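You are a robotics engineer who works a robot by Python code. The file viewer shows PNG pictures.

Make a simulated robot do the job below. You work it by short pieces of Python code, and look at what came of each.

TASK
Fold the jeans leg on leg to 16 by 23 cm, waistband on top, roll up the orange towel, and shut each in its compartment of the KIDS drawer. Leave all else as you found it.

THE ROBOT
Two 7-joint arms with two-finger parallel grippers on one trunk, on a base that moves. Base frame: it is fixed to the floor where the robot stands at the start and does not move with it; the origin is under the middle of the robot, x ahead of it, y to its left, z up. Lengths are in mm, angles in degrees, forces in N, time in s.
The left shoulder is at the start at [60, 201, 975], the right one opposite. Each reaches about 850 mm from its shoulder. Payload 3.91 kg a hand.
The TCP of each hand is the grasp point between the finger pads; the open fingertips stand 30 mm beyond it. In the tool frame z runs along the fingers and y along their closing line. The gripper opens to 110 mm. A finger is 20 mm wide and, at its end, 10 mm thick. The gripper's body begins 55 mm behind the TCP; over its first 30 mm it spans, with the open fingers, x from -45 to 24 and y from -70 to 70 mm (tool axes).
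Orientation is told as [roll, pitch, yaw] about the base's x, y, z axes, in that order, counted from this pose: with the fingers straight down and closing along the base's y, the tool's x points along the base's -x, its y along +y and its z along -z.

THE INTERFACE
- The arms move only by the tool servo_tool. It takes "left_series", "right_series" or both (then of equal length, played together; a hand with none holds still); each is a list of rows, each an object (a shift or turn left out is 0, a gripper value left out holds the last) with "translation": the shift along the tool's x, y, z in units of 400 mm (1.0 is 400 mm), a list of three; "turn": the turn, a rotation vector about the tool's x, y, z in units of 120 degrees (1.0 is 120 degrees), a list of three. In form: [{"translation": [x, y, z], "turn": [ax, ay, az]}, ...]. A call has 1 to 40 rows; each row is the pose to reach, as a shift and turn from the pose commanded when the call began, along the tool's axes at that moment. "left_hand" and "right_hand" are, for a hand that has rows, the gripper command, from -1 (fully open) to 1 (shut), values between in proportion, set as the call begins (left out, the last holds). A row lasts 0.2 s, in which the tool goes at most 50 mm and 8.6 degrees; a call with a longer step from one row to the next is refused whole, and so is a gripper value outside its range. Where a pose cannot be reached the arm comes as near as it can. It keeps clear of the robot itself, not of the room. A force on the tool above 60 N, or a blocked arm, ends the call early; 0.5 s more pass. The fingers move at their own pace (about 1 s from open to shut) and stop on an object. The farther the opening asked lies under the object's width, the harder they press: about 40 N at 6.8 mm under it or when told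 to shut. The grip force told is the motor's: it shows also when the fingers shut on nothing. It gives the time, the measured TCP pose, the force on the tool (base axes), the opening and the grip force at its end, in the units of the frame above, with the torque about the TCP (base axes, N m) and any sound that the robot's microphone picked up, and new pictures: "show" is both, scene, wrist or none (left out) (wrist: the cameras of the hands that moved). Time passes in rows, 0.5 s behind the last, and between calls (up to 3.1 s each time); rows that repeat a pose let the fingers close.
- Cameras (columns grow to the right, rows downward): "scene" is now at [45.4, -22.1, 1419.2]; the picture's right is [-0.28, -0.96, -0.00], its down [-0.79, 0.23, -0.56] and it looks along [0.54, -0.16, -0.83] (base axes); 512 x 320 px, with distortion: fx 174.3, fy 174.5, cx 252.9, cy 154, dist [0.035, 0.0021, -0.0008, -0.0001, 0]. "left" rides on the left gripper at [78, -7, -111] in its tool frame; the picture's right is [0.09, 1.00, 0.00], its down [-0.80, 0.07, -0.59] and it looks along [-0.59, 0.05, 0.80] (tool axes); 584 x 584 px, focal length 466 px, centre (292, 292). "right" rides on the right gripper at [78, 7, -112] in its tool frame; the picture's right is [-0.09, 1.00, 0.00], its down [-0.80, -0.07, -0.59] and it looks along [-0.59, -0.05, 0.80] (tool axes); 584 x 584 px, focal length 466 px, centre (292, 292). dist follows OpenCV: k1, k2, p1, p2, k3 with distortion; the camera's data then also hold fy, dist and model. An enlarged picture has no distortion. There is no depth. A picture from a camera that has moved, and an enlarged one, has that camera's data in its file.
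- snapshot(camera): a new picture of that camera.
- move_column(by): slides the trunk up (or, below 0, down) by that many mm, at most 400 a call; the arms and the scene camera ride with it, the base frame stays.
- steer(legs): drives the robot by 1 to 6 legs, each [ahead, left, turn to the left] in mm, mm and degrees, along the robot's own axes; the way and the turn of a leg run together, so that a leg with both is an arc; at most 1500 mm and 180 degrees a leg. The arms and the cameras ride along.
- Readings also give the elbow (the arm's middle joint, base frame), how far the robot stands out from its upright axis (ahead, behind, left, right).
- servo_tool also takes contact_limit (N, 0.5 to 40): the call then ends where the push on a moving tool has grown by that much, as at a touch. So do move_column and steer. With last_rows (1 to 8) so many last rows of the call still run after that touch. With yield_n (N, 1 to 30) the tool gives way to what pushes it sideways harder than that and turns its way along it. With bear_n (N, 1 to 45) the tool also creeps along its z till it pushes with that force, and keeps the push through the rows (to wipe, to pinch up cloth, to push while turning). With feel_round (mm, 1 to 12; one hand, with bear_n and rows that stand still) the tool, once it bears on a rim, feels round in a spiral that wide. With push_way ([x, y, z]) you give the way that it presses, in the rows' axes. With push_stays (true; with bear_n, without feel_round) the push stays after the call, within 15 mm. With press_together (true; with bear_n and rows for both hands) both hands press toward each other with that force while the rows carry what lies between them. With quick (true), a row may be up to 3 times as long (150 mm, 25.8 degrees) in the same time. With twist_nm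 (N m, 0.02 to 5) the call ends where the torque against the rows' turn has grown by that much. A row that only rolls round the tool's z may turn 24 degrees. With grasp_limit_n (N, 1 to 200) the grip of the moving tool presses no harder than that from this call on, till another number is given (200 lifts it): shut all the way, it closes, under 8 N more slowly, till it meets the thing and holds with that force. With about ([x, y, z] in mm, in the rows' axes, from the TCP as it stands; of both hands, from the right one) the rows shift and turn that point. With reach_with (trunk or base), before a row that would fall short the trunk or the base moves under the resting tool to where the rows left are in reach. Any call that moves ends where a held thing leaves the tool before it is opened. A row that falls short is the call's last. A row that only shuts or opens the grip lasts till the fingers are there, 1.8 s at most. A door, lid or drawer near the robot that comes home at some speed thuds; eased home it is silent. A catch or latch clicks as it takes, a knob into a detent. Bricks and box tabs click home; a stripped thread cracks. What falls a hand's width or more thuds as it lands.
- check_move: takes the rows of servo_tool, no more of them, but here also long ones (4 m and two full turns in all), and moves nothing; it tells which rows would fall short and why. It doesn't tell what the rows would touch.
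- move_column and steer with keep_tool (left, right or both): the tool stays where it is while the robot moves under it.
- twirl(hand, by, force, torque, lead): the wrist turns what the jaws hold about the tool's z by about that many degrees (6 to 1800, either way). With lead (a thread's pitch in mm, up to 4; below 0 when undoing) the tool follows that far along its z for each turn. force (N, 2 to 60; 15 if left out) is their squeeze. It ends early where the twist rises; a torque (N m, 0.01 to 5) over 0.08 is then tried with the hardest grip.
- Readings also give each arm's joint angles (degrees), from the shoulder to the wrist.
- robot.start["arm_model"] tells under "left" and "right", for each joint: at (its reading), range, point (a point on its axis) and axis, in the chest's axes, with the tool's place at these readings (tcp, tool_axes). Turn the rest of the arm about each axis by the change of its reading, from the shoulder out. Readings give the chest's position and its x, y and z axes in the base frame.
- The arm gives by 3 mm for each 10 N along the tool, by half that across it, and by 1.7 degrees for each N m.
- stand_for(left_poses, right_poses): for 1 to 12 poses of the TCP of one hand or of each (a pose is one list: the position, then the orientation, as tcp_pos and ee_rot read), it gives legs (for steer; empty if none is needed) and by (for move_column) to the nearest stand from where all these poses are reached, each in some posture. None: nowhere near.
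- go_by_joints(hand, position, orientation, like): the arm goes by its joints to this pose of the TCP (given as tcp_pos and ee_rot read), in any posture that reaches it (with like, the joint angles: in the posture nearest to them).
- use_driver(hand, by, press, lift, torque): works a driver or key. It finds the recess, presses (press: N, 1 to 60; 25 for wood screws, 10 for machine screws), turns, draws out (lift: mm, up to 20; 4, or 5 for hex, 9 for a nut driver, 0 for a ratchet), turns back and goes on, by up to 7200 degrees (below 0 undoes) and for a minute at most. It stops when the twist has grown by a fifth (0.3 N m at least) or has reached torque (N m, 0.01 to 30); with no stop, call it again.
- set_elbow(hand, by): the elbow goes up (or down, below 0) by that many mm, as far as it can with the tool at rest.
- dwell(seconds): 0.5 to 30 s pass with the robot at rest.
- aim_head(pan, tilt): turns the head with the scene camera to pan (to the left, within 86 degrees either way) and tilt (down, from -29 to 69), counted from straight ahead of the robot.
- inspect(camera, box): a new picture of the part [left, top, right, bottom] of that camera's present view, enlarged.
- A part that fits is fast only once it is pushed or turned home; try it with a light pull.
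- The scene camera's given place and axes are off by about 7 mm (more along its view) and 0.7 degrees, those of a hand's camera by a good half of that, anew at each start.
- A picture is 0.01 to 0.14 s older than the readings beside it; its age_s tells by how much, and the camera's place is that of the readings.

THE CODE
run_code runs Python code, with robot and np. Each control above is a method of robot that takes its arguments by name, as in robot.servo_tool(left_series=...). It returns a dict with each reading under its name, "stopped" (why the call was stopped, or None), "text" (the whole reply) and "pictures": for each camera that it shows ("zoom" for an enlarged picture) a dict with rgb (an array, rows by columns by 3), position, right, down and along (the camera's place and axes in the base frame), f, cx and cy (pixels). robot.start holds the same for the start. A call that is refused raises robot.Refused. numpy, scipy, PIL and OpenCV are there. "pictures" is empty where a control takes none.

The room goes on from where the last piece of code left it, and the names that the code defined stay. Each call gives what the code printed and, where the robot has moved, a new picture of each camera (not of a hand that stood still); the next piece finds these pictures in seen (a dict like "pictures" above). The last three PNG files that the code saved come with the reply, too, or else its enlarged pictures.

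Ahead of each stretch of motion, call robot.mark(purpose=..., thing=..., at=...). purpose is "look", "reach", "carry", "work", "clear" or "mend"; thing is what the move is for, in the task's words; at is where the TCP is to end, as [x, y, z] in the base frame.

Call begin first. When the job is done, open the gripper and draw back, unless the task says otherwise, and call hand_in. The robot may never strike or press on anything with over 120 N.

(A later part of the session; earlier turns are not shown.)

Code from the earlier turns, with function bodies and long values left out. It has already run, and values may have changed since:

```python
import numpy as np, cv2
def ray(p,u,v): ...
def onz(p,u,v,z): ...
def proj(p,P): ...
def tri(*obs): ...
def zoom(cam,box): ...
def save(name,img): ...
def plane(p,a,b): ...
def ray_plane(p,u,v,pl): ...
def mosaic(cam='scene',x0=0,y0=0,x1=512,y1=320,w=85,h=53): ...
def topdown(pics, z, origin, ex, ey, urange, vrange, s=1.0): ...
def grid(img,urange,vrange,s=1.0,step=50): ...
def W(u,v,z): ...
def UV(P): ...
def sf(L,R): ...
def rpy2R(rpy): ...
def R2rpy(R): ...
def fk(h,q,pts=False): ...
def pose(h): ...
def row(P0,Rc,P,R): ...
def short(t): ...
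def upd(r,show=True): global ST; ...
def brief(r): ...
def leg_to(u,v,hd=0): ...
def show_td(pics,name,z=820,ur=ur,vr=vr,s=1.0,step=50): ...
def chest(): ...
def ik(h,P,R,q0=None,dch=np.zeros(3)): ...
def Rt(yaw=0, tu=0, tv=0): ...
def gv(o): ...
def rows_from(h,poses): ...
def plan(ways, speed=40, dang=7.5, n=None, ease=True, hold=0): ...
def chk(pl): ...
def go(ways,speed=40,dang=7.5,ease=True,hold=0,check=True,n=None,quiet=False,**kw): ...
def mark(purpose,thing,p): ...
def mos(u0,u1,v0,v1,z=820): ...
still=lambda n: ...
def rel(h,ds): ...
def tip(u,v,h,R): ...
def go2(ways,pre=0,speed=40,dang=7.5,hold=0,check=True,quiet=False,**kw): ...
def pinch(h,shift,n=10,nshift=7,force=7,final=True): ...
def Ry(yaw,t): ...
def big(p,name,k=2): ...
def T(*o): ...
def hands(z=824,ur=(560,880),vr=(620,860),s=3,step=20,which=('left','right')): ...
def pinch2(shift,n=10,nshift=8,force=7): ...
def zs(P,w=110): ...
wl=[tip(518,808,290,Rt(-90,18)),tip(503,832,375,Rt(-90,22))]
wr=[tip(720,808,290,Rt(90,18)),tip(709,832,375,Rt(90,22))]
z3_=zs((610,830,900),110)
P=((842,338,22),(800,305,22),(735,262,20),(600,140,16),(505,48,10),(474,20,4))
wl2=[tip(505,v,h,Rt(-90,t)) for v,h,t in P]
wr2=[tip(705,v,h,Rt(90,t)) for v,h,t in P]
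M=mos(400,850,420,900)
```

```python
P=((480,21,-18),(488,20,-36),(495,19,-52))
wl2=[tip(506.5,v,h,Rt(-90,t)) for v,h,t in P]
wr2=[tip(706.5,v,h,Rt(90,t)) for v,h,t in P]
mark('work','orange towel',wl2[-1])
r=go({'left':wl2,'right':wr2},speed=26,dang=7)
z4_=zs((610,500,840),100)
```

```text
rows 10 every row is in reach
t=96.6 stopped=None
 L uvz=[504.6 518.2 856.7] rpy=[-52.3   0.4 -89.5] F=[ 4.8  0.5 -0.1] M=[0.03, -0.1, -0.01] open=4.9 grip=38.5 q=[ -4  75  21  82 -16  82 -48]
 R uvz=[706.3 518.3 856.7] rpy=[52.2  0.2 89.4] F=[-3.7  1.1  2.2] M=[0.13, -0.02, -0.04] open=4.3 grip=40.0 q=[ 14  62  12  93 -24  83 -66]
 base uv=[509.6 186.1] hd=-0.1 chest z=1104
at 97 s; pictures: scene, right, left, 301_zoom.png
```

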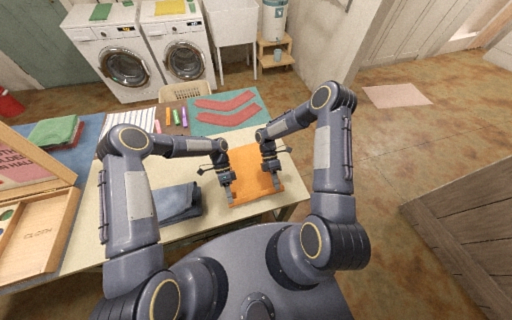

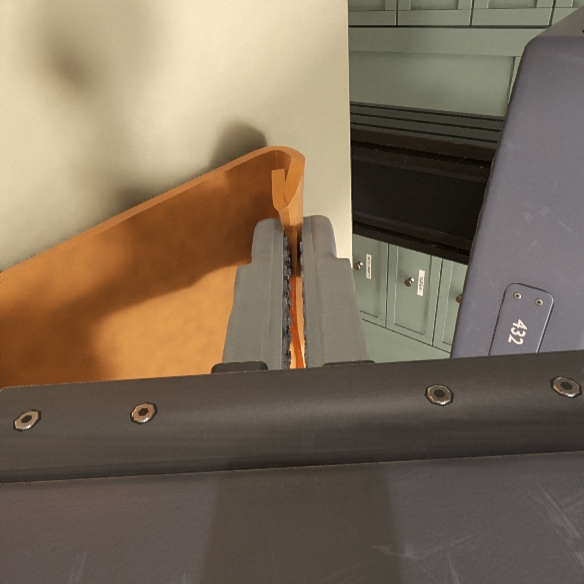

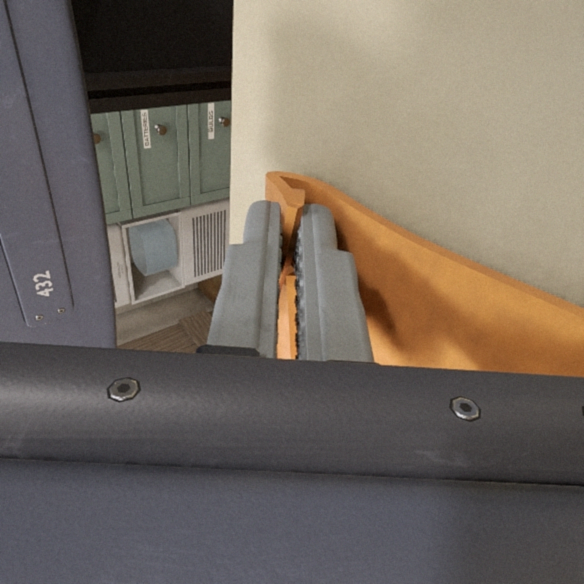

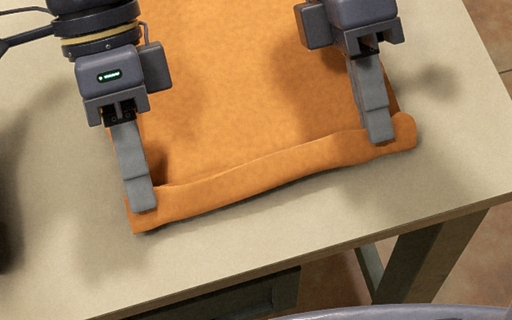

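```python
s52,c52=np.sin(np.radians(52)),np.cos(np.radians(52))
wl=[tip(507,495+14*s52,21+14*c52,Rt(-90,-52)),tip(507,495+34*s52,22+34*c52,Rt(-90,-50)),tip(540,505,62,Rt(-90,0))]
mark('reach','orange towel',wl[-1])
r=go2({'left':wl},pre=2,speed=16,dang=8,left_hand=gv(15))
z4_=zs((610,500,840),90)
H=hands(z=835,ur=(460,760),vr=(430,600),s=3,which=('left',))
big(z4_,'a.png')
```

```text
rows 12 every row is in reach
t=100.1 stopped=None
 L uvz=[539.1 504.1 911.3] rpy=[ -0.5   0.3 -90.2] F=[0.  0.4 0.1] M=[0.0, 0.06, 0.01] open=15.1 grip=0.0 q=[-31  48  12 116 -40  38 -14]
 R uvz=[707.7 517.6 856. ] rpy=[52.3  0.4 89.6] F=[-0.2  1.1  1.9] M=[0.03, -0.06, 0.0] open=4.3 grip=39.7 q=[ 14  62  12  93 -25  83 -66]
 base uv=[509.6 186.1] hd=-0.0 chest z=1104
at 100 s; pictures: scene, left, td2.png, a.png
```

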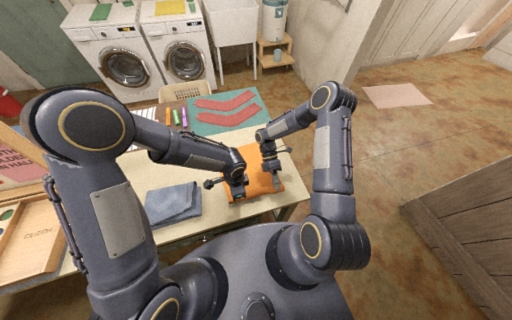

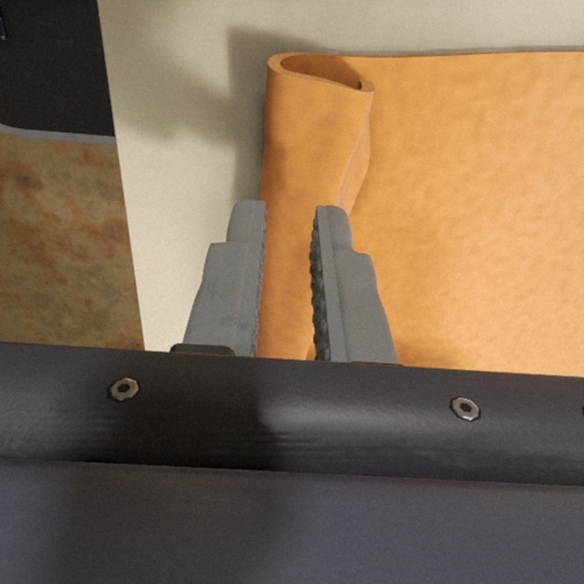

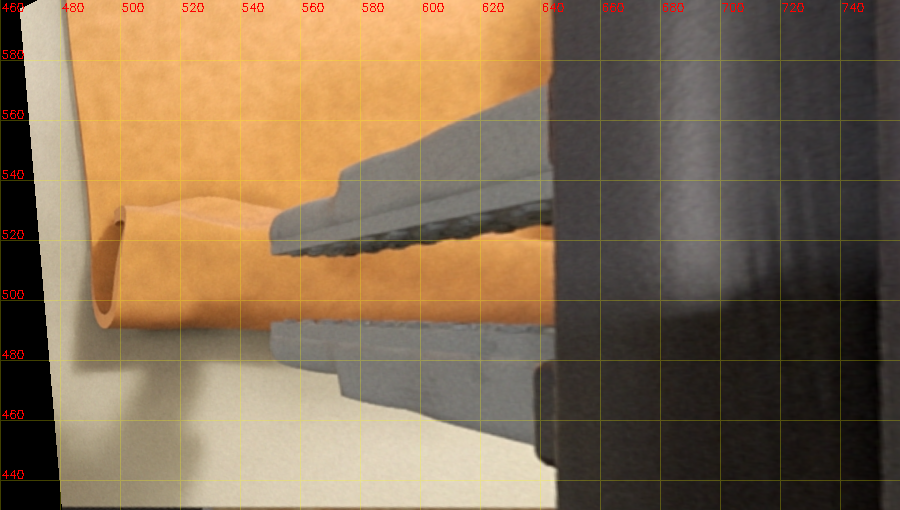

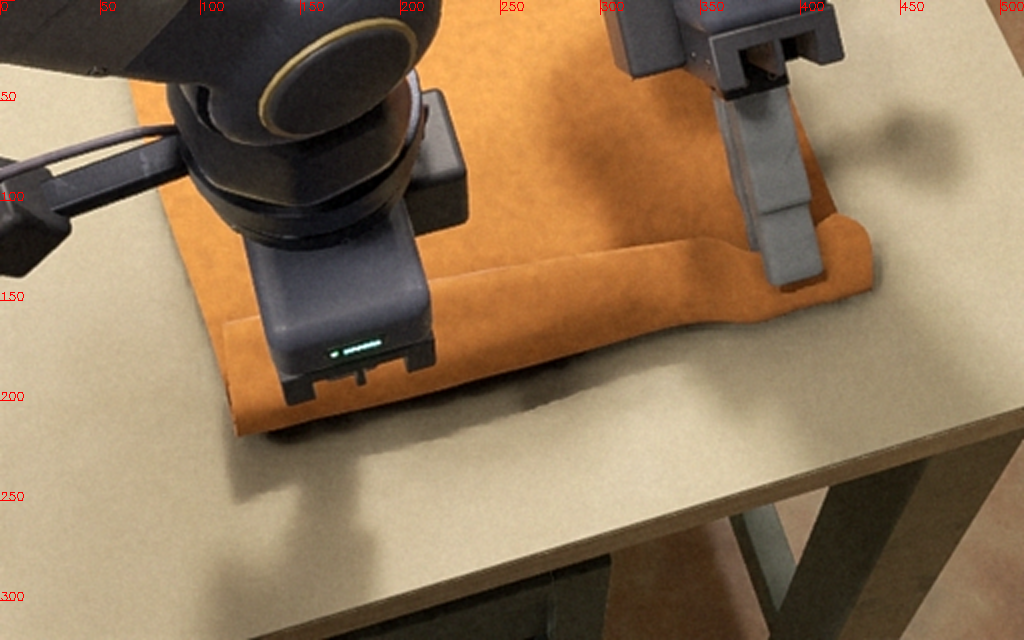

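```python
ze=zoom('left',[240,20,440,220])
```

```text
at 100 s; pictures: 309_zoom.png
```

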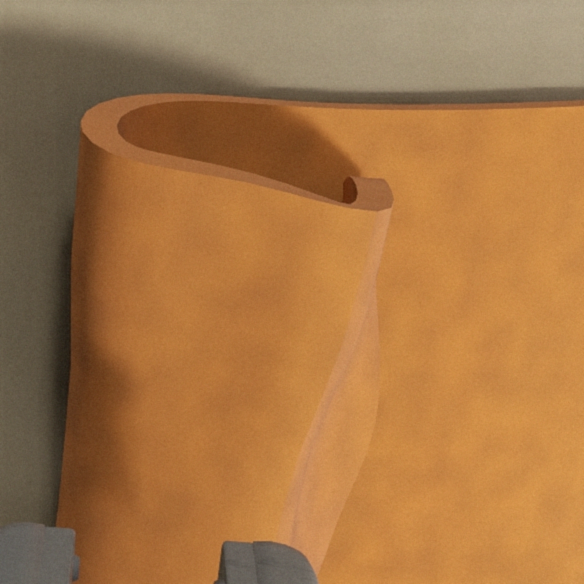

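```python
print('front top',T((ze,391,207),(z4_,112,161)))
print('rear',T((ze,82,122),(z4_,119,216)))
for zz in(830,840,850,860): print(zz,UV(onz(z4_,112,161,zz)),UV(onz(z4_,260,133,zz)),UV(onz(z4_,340,120,zz)),UV(onz(ze,391,207,zz)), UV(onz(ze,360,178,zz)))
zr=zoom('right',[200,100,380,280])
```

```text
front top (array([504.8, 534.7, 824.8]), [1.8, 1.8])
rear (array([499.7, 492. , 822.6]), [3.0, 3.0])
830 [506.2 533.9 830. ] [620.3 524.3 830. ] [683.1 517.2 830. ] [502.4 532.5 830. ] [499.2 527.8 830. ]
840 [506.5 529.7 840. ] [619.1 520.2 840. ] [681.  513.2 840. ] [500.3 530.8 840. ] [497.2 526.3 840. ]
850 [506.9 525.5 850. ] [617.9 516.1 850. ] [678.9 509.3 850. ] [498.2 529.  850. ] [495.3 524.8 850. ]
860 [507.2 521.3 860. ] [616.6 512.1 860. ] [676.8 505.3 860. ] [496.  527.3 860. ] [493.3 523.3 860. ]
at 100 s; pictures: 310_zoom.png
```

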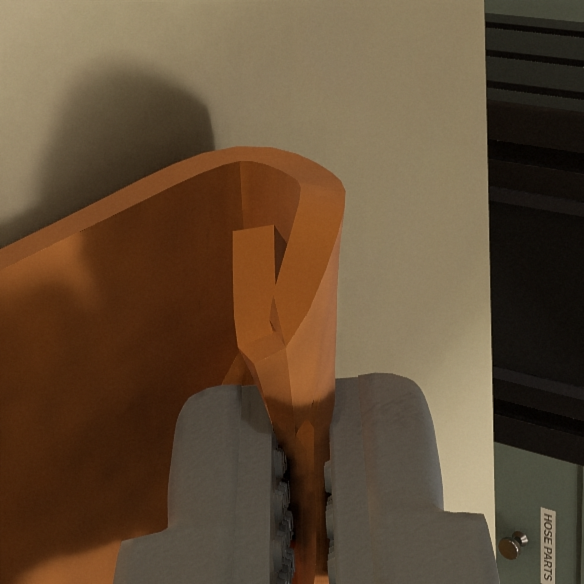

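```python
wr=[tip(707,495+14*s52,21+14*c52,Rt(90,-52)),tip(707,495+34*s52,22+34*c52,Rt(90,-50)),tip(690,505,62,Rt(90,0))]
mark('reach','orange towel',wr[-1])
r=go2({'right':wr},pre=2,speed=16,dang=8,right_hand=gv(15))
z4_=zs((610,500,840),90)
H=hands(z=838,ur=(460,780),vr=(430,600),s=3)
ze=zoom('right',[150,0,400,250]);save('a.png',ze['rgb'])
```

```text
rows 12 every row is in reach
t=107.8 stopped=None
 L uvz=[539.  504.1 911.2] rpy=[ -0.6   0.3 -90.3] F=[ 0.3  0.3 -0.1] M=[0.02, 0.05, 0.02] open=15.1 grip=0.0 q=[-31  48  12 116 -40  39 -14]
 R uvz=[690.5 504.9 912.2] rpy=[ 0.2  0.  89.9] F=[-0.   0.2 -0.1] M=[-0.02, 0.04, 0.0] open=15.4 grip=0.2 q=[  2  28   8 133 -50  32 -38]
 base uv=[509.6 186.1] hd=-0.0 chest z=1104
at 108 s; pictures: scene, right, td2.png, td3.png, a.png
```

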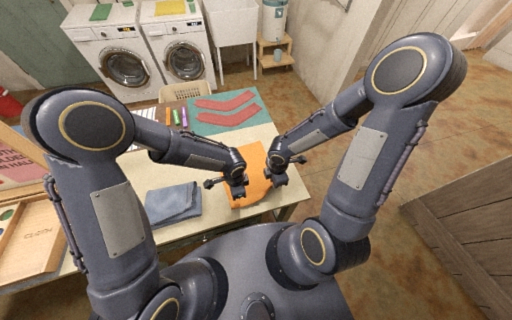

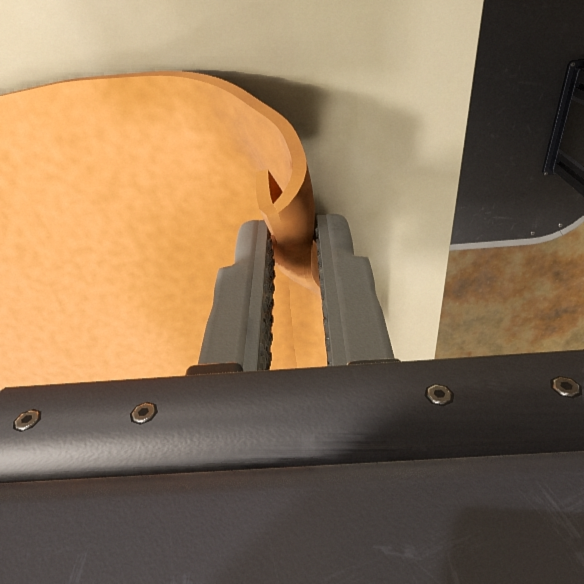

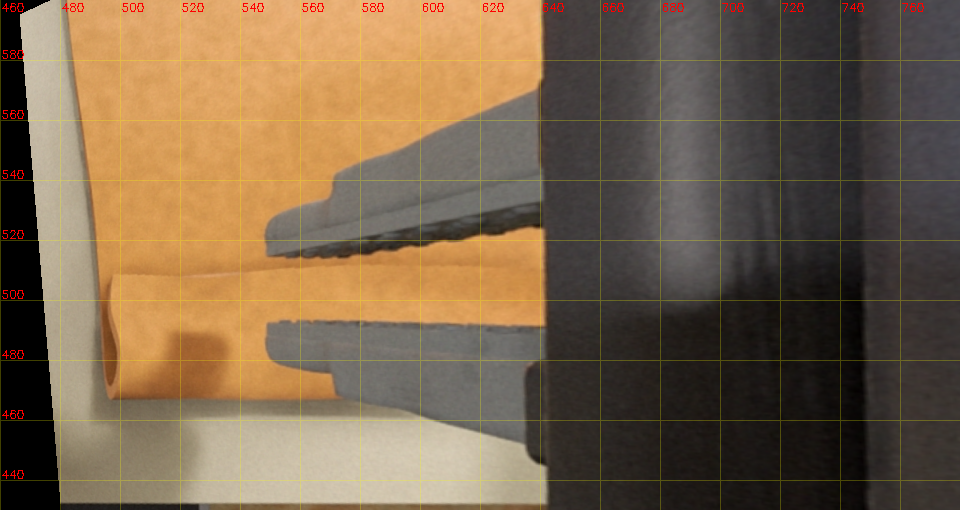

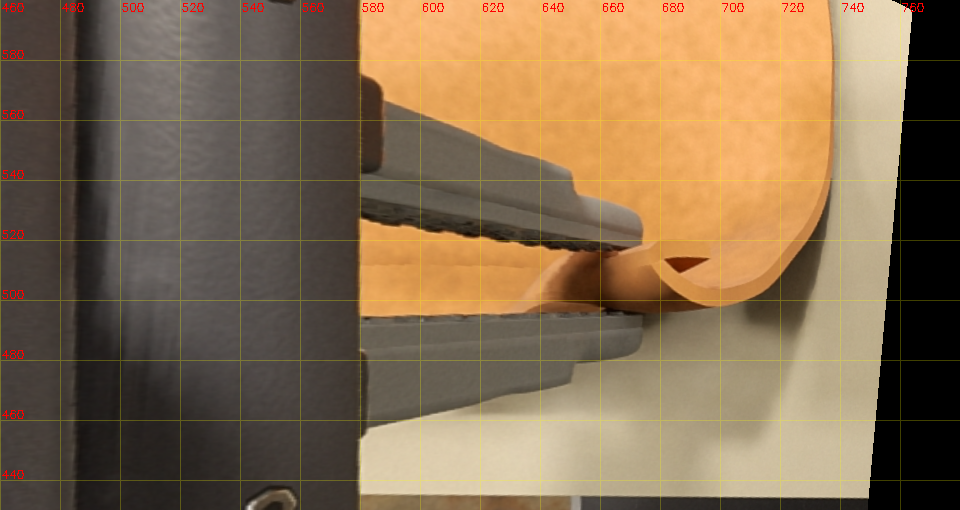

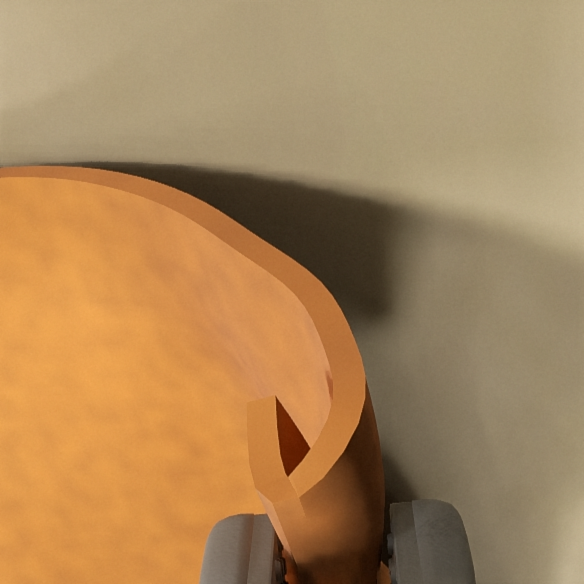

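```python
big(z4_,'a.png')
M=mos(400,850,420,900);show_td(M,'td1.png',z=824,ur=(380,860),vr=(400,900),s=1.6);
ze=zoom('left',[180,0,400,220]);save('b.png',ze['rgb'])
```

```text
at 108 s; pictures: a.png, td1.png, b.png
```

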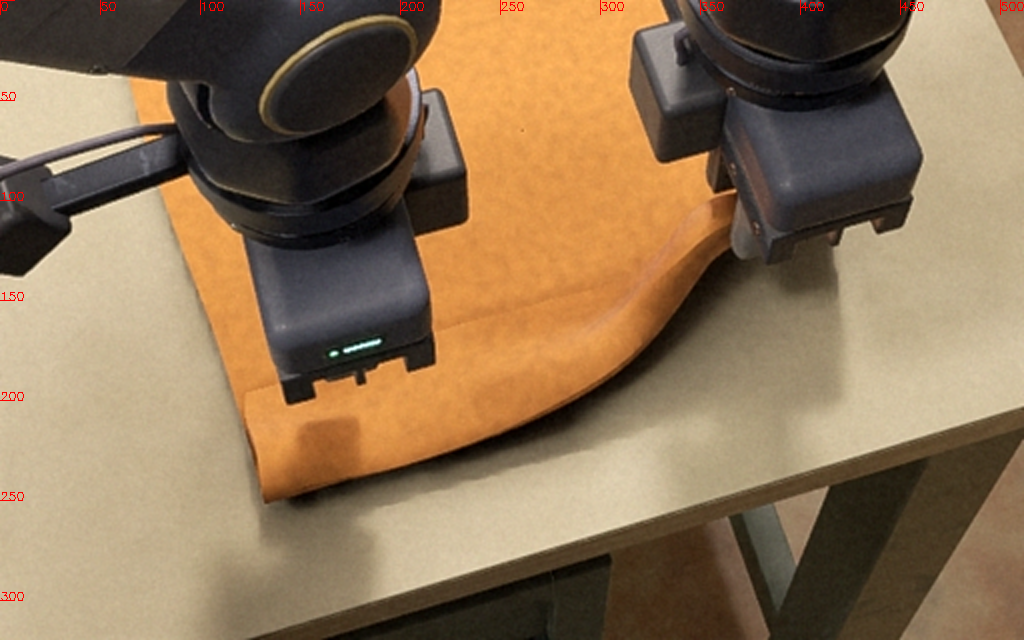

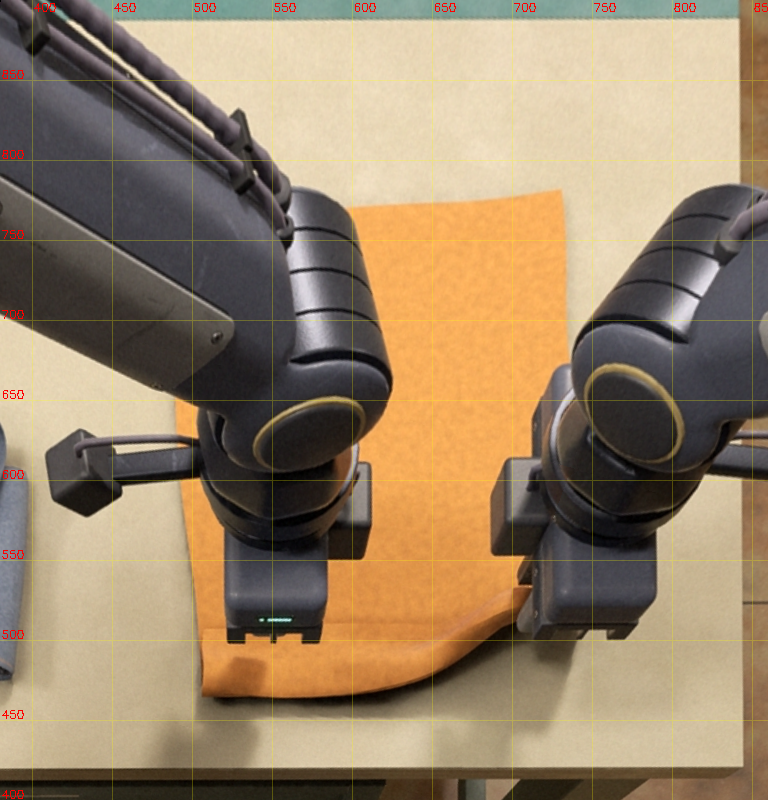

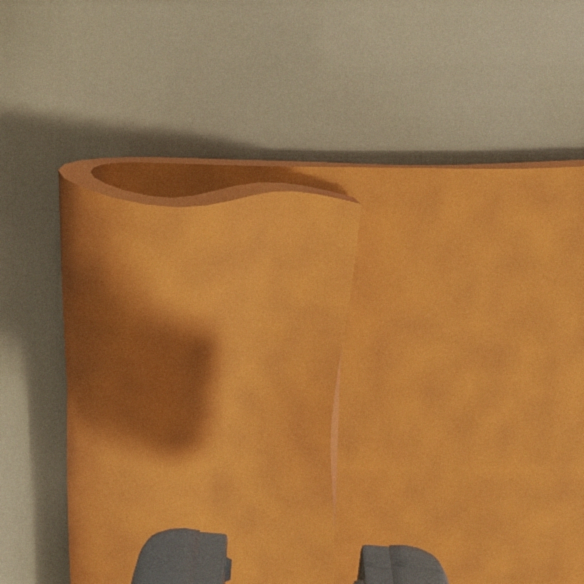

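```python
wr=[tip(698,490,48,Rt(90,0)),tip(706,473,28,Rt(90,0)),tip(706,470,19,Rt(90,0))]
wl=[tip(534,495,50,Rt(-90,0)),tip(530,492,30,Rt(-90,0)),tip(530,492,22,Rt(-90,0))]
mark('mend','orange towel',wr[-1])
r=go2({'left':wl,'right':wr},pre=2,speed=16,left_hand=gv(58),right_hand=1)
z4_=zs((610,500,840),90)
H=hands(z=828,ur=(460,780),vr=(430,600),s=3)
big(z4_,'a.png')
```

```text
rows 7 every row is in reach
t=115.1 stopped=None
 L uvz=[529.7 491.8 871.9] rpy=[  0.2  -0.3 -90.2] F=[-0.3  0.4  0.1] M=[-0.05, 0.04, 0.02] open=57.7 grip=0.2 q=[-34  52   6 119 -46  29  -8]
 R uvz=[706.3 470.5 868.7] rpy=[ 0.3 -0.1 90. ] F=[-0.1 -0.1  0.4] M=[0.01, 0.0, 0.0] open=6.4 grip=5.7 q=[ -3  34  -5 140 -71  18 -21]
 base uv=[509.6 186.1] hd=-0.0 chest z=1104
at 115 s; pictures: scene, right, left, td2.png, td3.png, a.png
```

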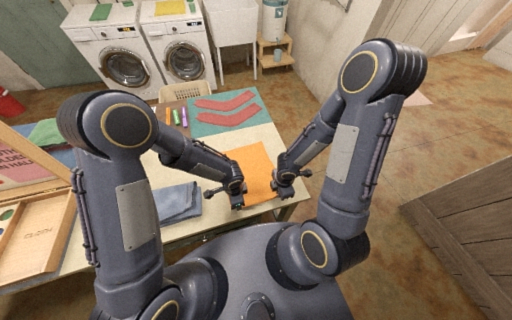

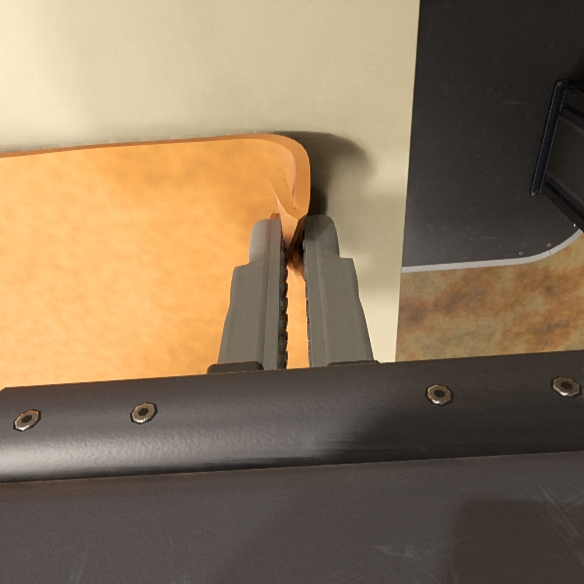

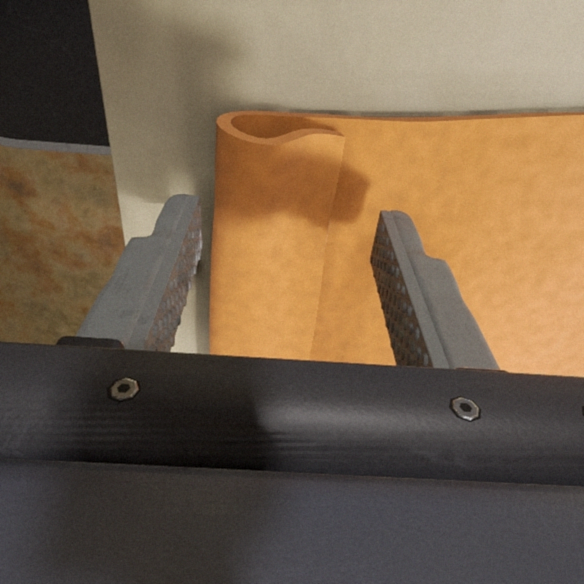

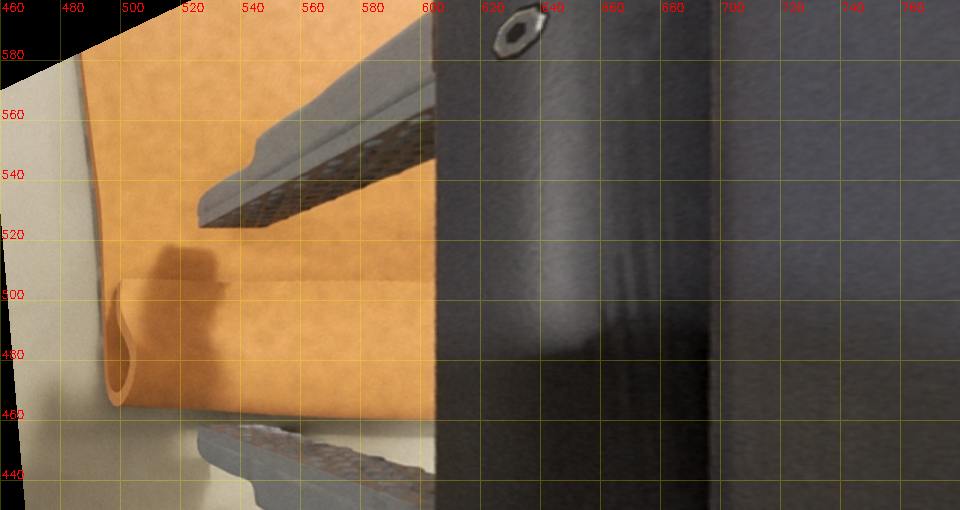

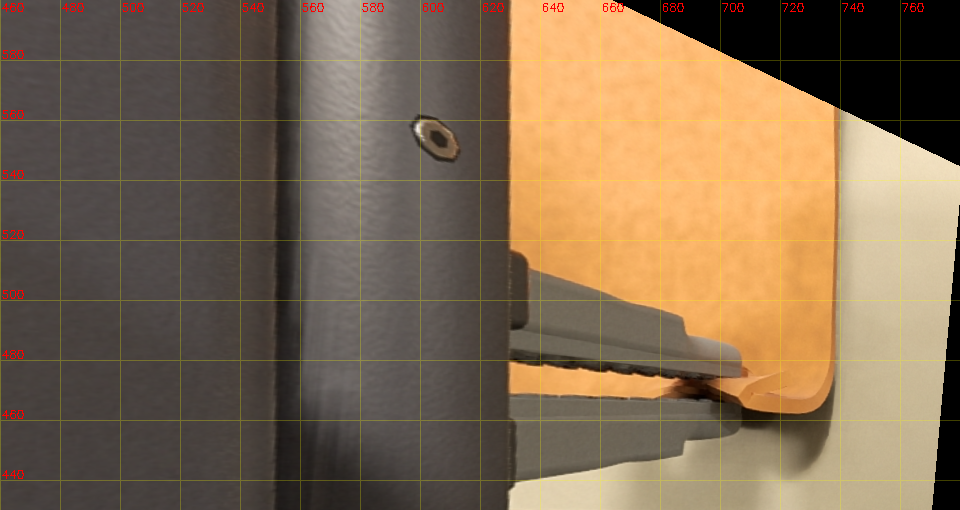

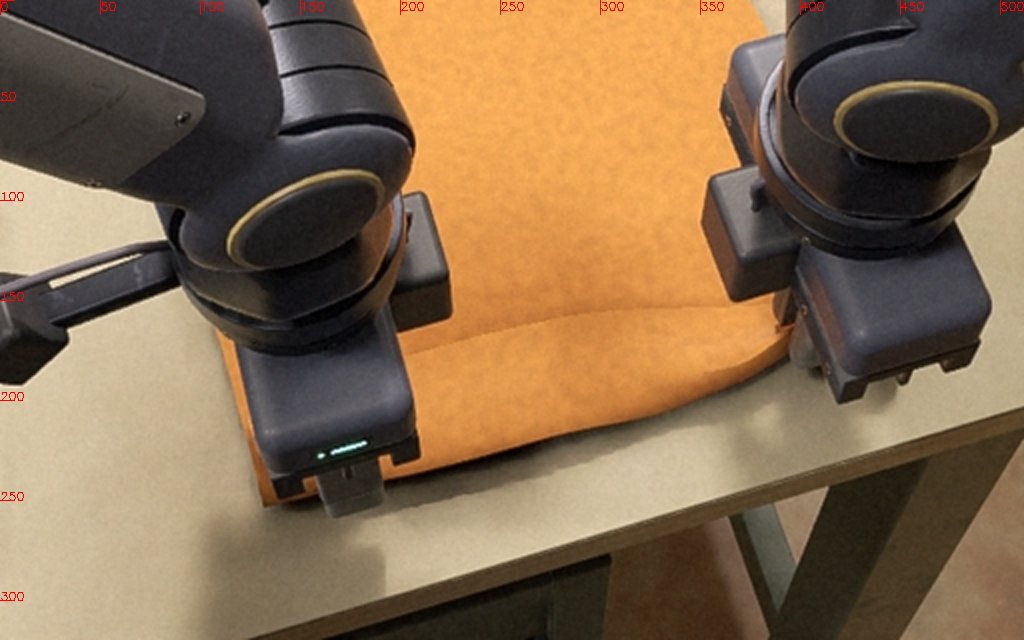

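```python
wr=[tip(706,487,22,Rt(90,0)),tip(700,489,34,Rt(90,0)),tip(686,489,28,Rt(90,0))]
wl=[tip(536,490,24,Rt(-90,0)),tip(546,489,28,Rt(-90,0)),tip(552,489,28,Rt(-90,0))]
mark('mend','orange towel',wr[-1])
r=go2({'left':wl,'right':wr},pre=1,speed=12,right_hand=gv(58))
z4_=zs((610,500,840),90)
H=hands(z=830,ur=(460,780),vr=(430,600),s=3)
big(z4_,'a.png')
```

```text
rows 6 every row is in reach
t=117.3 stopped=None
 L uvz=[552.  489.2 877.9] rpy=[ -0.1   0.1 -89.9] F=[-0.3  0.2 -0.1] M=[-0.05, 0.01, 0.01] open=57.7 grip=0.0 q=[-36  53   8 116 -44  32  -7]
 R uvz=[685.9 489.  877.9] rpy=[ 0.  0. 90.] F=[ 0.1 -0.3 -0.1] M=[0.02, -0.03, 0.01] open=58.3 grip=0.1 q=[ -4  34   0 136 -63  23 -25]
 base uv=[509.6 186.1] hd=-0.1 chest z=1104
at 117 s; pictures: scene, right, left, td2.png, td3.png, a.png
```

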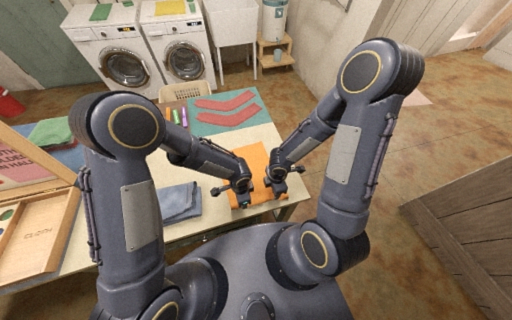

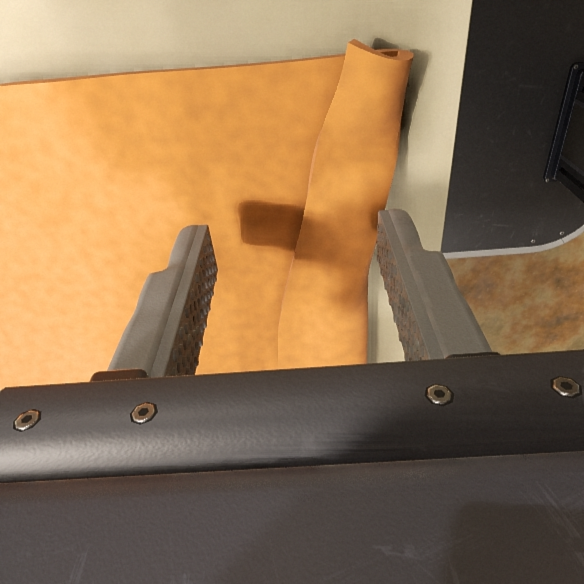

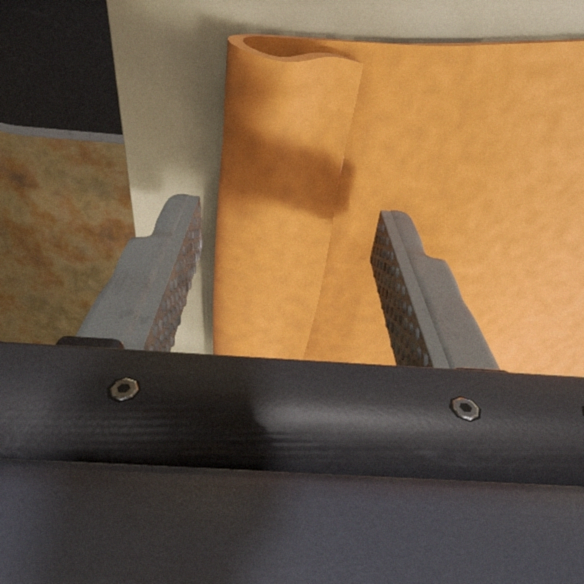

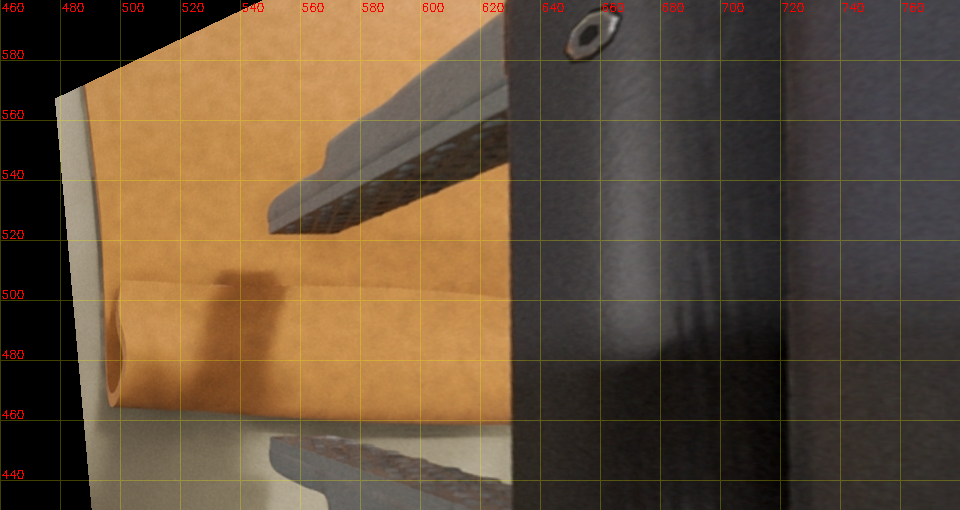

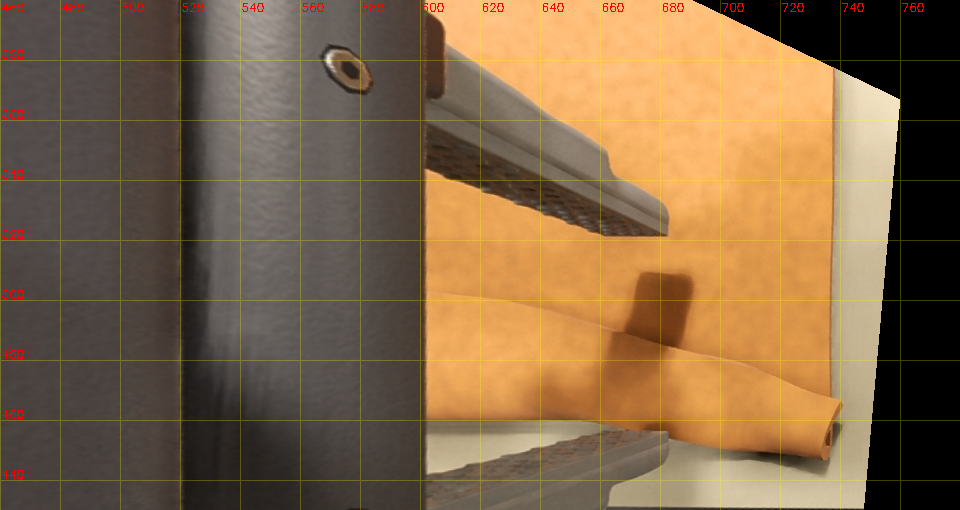

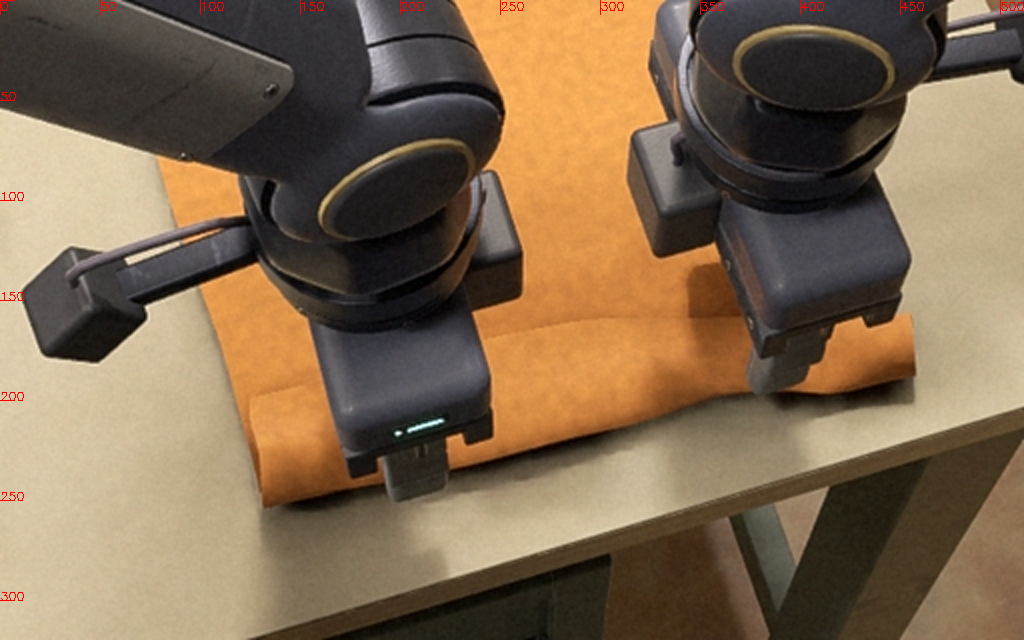

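```python
wl=[tip(552,484,20,Rt(-90,0)),tip(552,484,5.3,Rt(-90,0))]
wr=[tip(686,472,26,Rt(90,0)),tip(686,471,5.3,Rt(90,0))]
mark('work','orange towel',wr[-1])
r=go({'left':wl,'right':wr},speed=10,left_hand=gv(50),right_hand=gv(43))
dl=[(0,-19*min(1,(i+1)/12),0) for i in range(12)];dr=[(0,-6*min(1,(i+1)/9),0) for i in range(12)]
r=upd(robot.servo_tool(left_series=rel('left',dl),right_series=rel('right',dr),left_hand=gv(11),right_hand=gv(11),grasp_limit_n=7))
z4_=zs((610,500,840),90);big(z4_,'a.png')
```

```text
rows 5 every row is in reach
t=118.7 stopped=None
 L uvz=[552.4 484.2 855.4] rpy=[ -0.2   0.2 -89.9] F=[-0.2  0.4  0.3] M=[-0.03, 0.05, 0.01] open=49.6 grip=0.1 q=[-37  57   6 116 -46  28  -4]
 R uvz=[685.9 470.9 855.1] rpy=[ 0.  -0.1 90. ] F=[0.2 0.  0.5] M=[0.03, -0.01, 0.0] open=43.2 grip=0.2 q=[-11  40 -10 139 -78  14  -9]
 base uv=[509.6 186.1] hd=-0.1 chest z=1104
t=121.9 stopped=None
 L uvz=[551.9 465.5 855.1] rpy=[  0.    0.  -89.9] F=[0.3 0.3 0.7] M=[-0.06, 0.06, 0.0] open=15.9 grip=7.7 q=[-40  57   4 119 -46  26  -1]
 R uvz=[686.2 465.4 854.9] rpy=[-0.1 -0.1 90.1] F=[-0.6  0.2  1.5] M=[0.01, -0.01, -0.01] open=11.0 grip=3.2 q=[-11  40 -10 140 -83  14  -4]
 base uv=[509.6 186.1] hd=-0.0 chest z=1104
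at 122 s; pictures: scene, right, left, a.png
```

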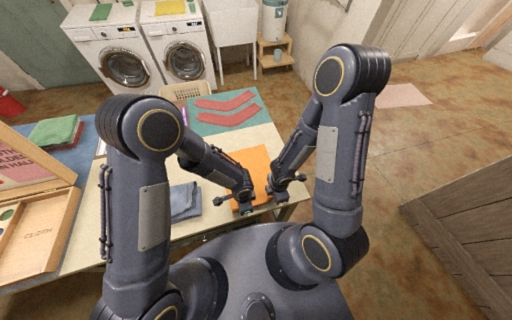

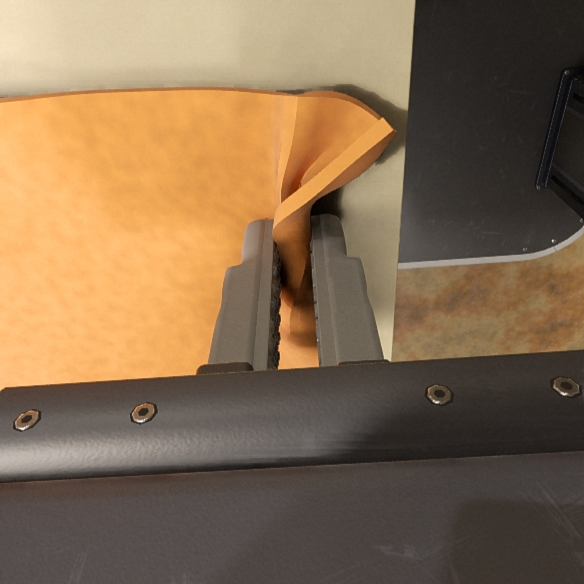

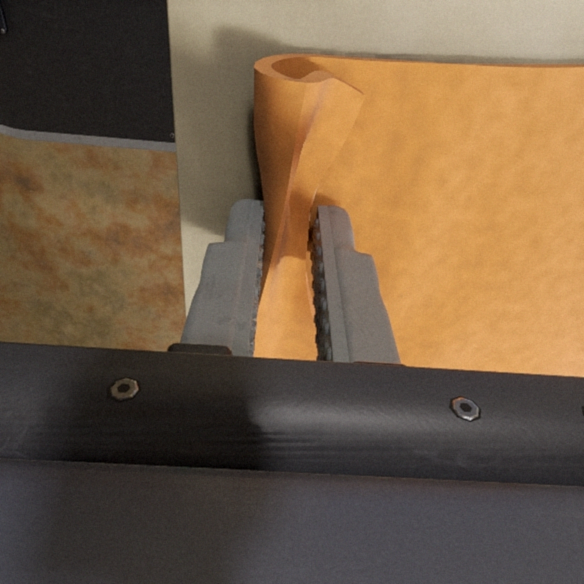

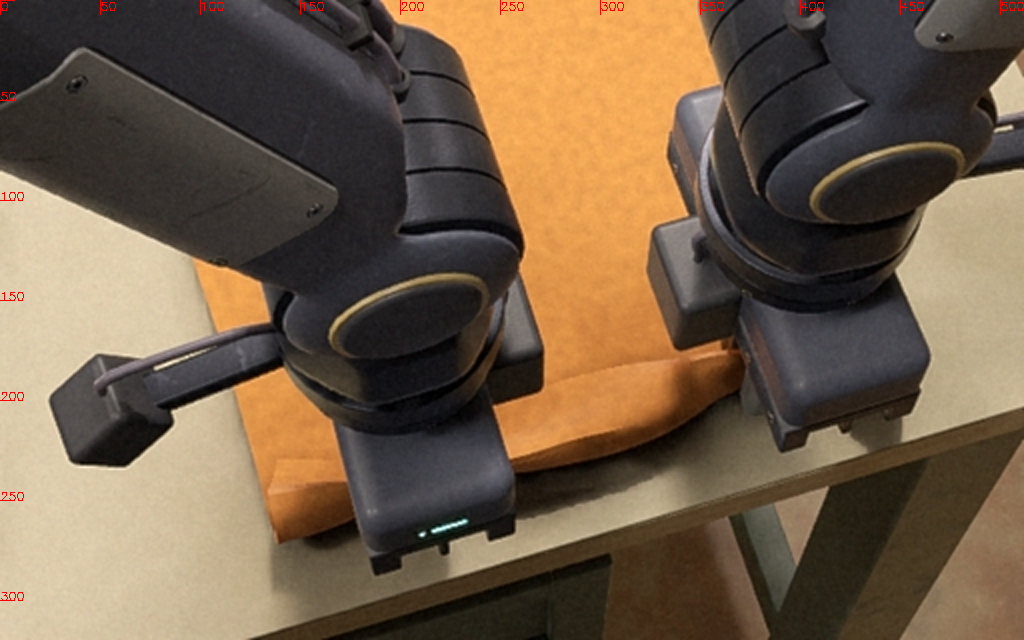

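```python
a=zoom('right',[220,60,430,380]);b=zoom('left',[210,30,420,360]);c=zs((720,460,840),50)
```

```text
at 122 s; pictures: 347_zoom.png, 348_zoom.png, 350_zoom.png
```

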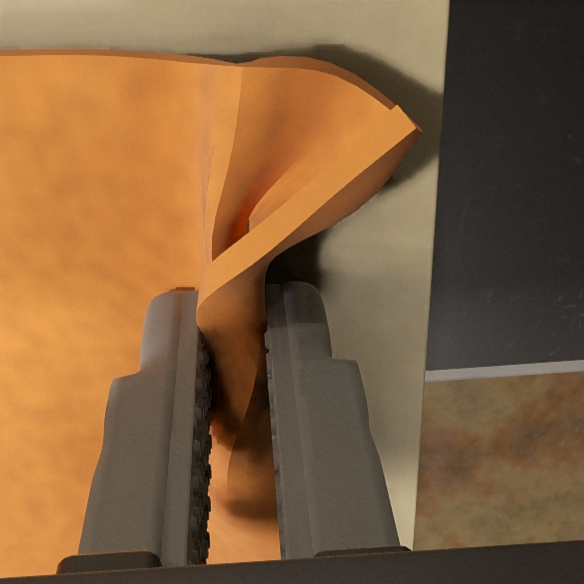

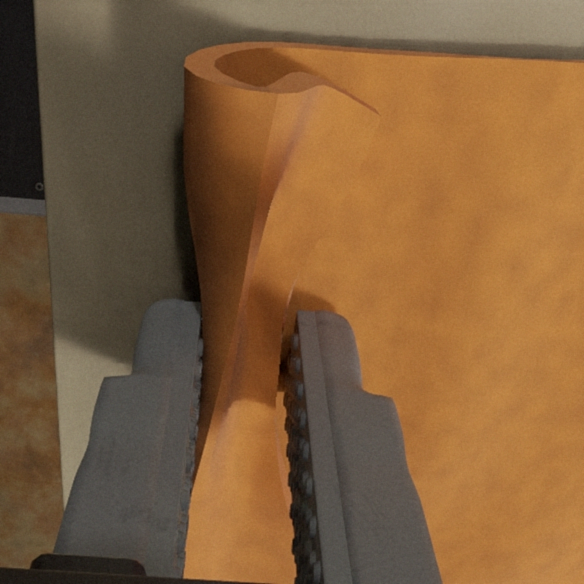

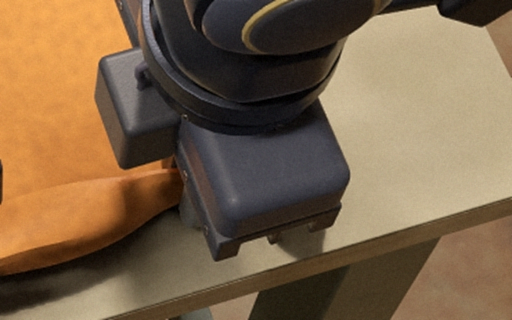

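```python
P=((469,10,-12),(478,13,-32),(488,14,-52))
wl=[tip(551,v,h,Rt(-90,t)) for v,h,t in P]
wr=[tip(688,v,h,Rt(90,t)) for v,h,t in P]
mark('work','orange towel',wl[-1])
r=go2({'left':wl,'right':wr},pre=3,speed=26,dang=7.5,left_hand=1,right_hand=1,grasp_limit_n=200)
def views(P=(610,510,840),w=90):
    a=zs(P,w);big(a,'a.png')
    b=zoom('right',[130,0,470,380]);c=zoom('left',[130,0,470,380])
    save('b.png',np.hstack([c['rgb'],b['rgb']]))
    return a,b,c
_=views()
```

```text
rows 11 every row is in reach
t=129.5 stopped=None
 L uvz=[552.7 511.2 853. ] rpy=[-51.7  -0.6 -89.7] F=[4.7 0.7 0.9] M=[0.04, -0.11, -0.02] open=4.9 grip=39.4 q=[ -7  80  26  79 -17  81 -43]
 R uvz=[686.  511.2 853.4] rpy=[51.8  0.  90.1] F=[-3.8  0.9  2.6] M=[0.01, -0.01, 0.01] open=6.7 grip=19.2 q=[ 12  63  14  94 -24  81 -63]
 base uv=[509.6 186.1] hd=-0.0 chest z=1105
at 129 s; pictures: scene, right, left, a.png, b.png
```

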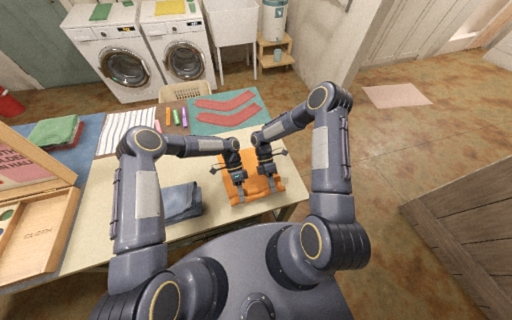

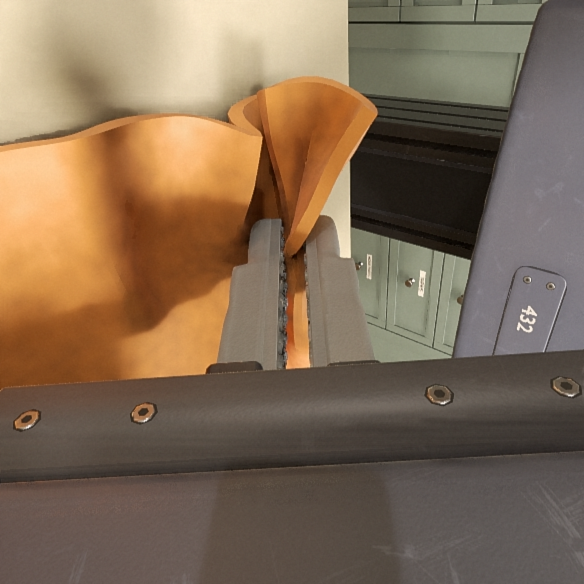

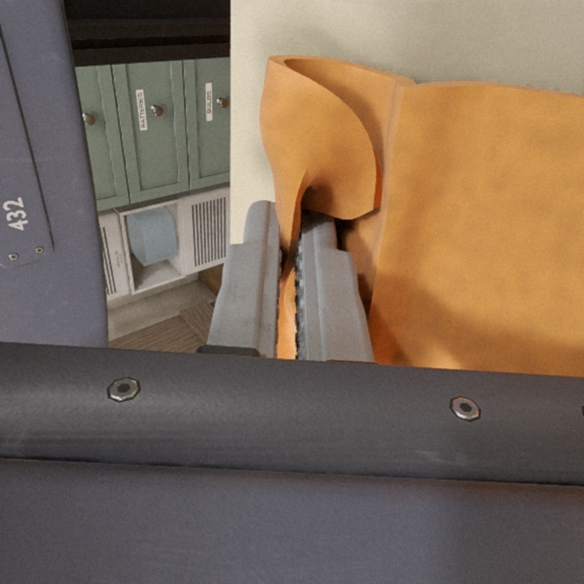

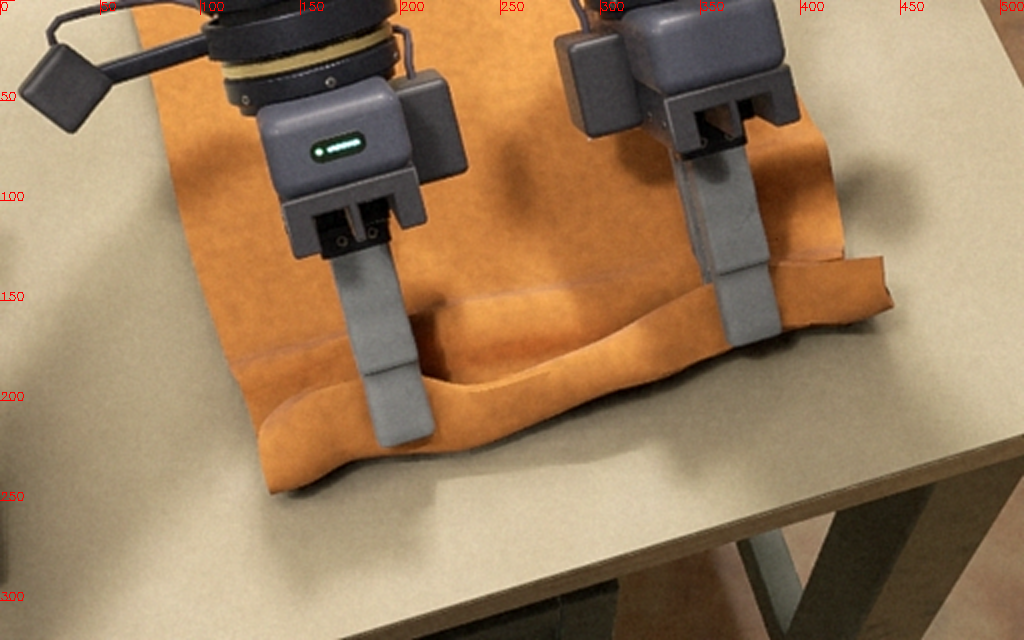

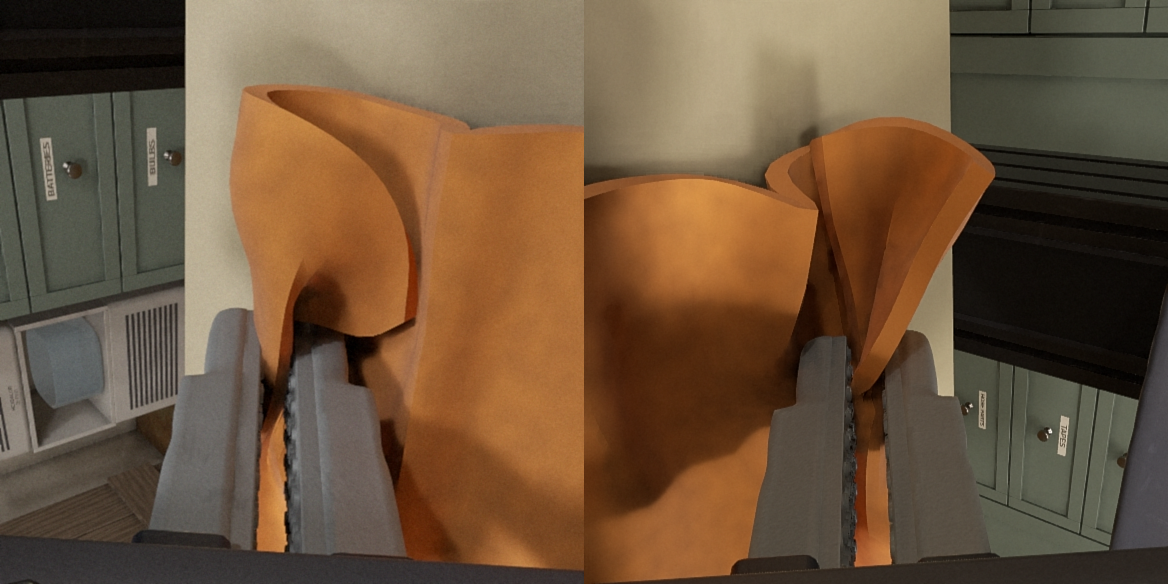

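```python
P=((474,24,-26),(458,28,0),(472,25,-8),(484,19,-16))
wl=[tip(553.5,v,h,Rt(-90,t)) for v,h,t in P]
wr=[tip(685.5,v,h,Rt(90,t)) for v,h,t in P]
mark('mend','orange towel',wl[-1])
r=go({'left':wl,'right':wr},speed=16,dang=7.5)
_=views()
```

```text
rows 11 every row is in reach
t=132.4 stopped=None
 L uvz=[553.4 492.7 867.6] rpy=[-16.1   0.3 -90.4] F=[3.3 0.6 0.3] M=[-0.03, -0.08, 0.02] open=4.9 grip=39.6 q=[-20  60  20 106 -34  47 -23]
 R uvz=[686.  492.8 866.9] rpy=[15.9  0.1 89.9] F=[-3.1  0.1  0.2] M=[0.03, 0.01, -0.01] open=6.1 grip=17.8 q=[  7  42  10 124 -42  41 -47]
 base uv=[509.5 186. ] hd=-0.0 chest z=1105
at 132 s; pictures: scene, right, left, a.png, b.png
```

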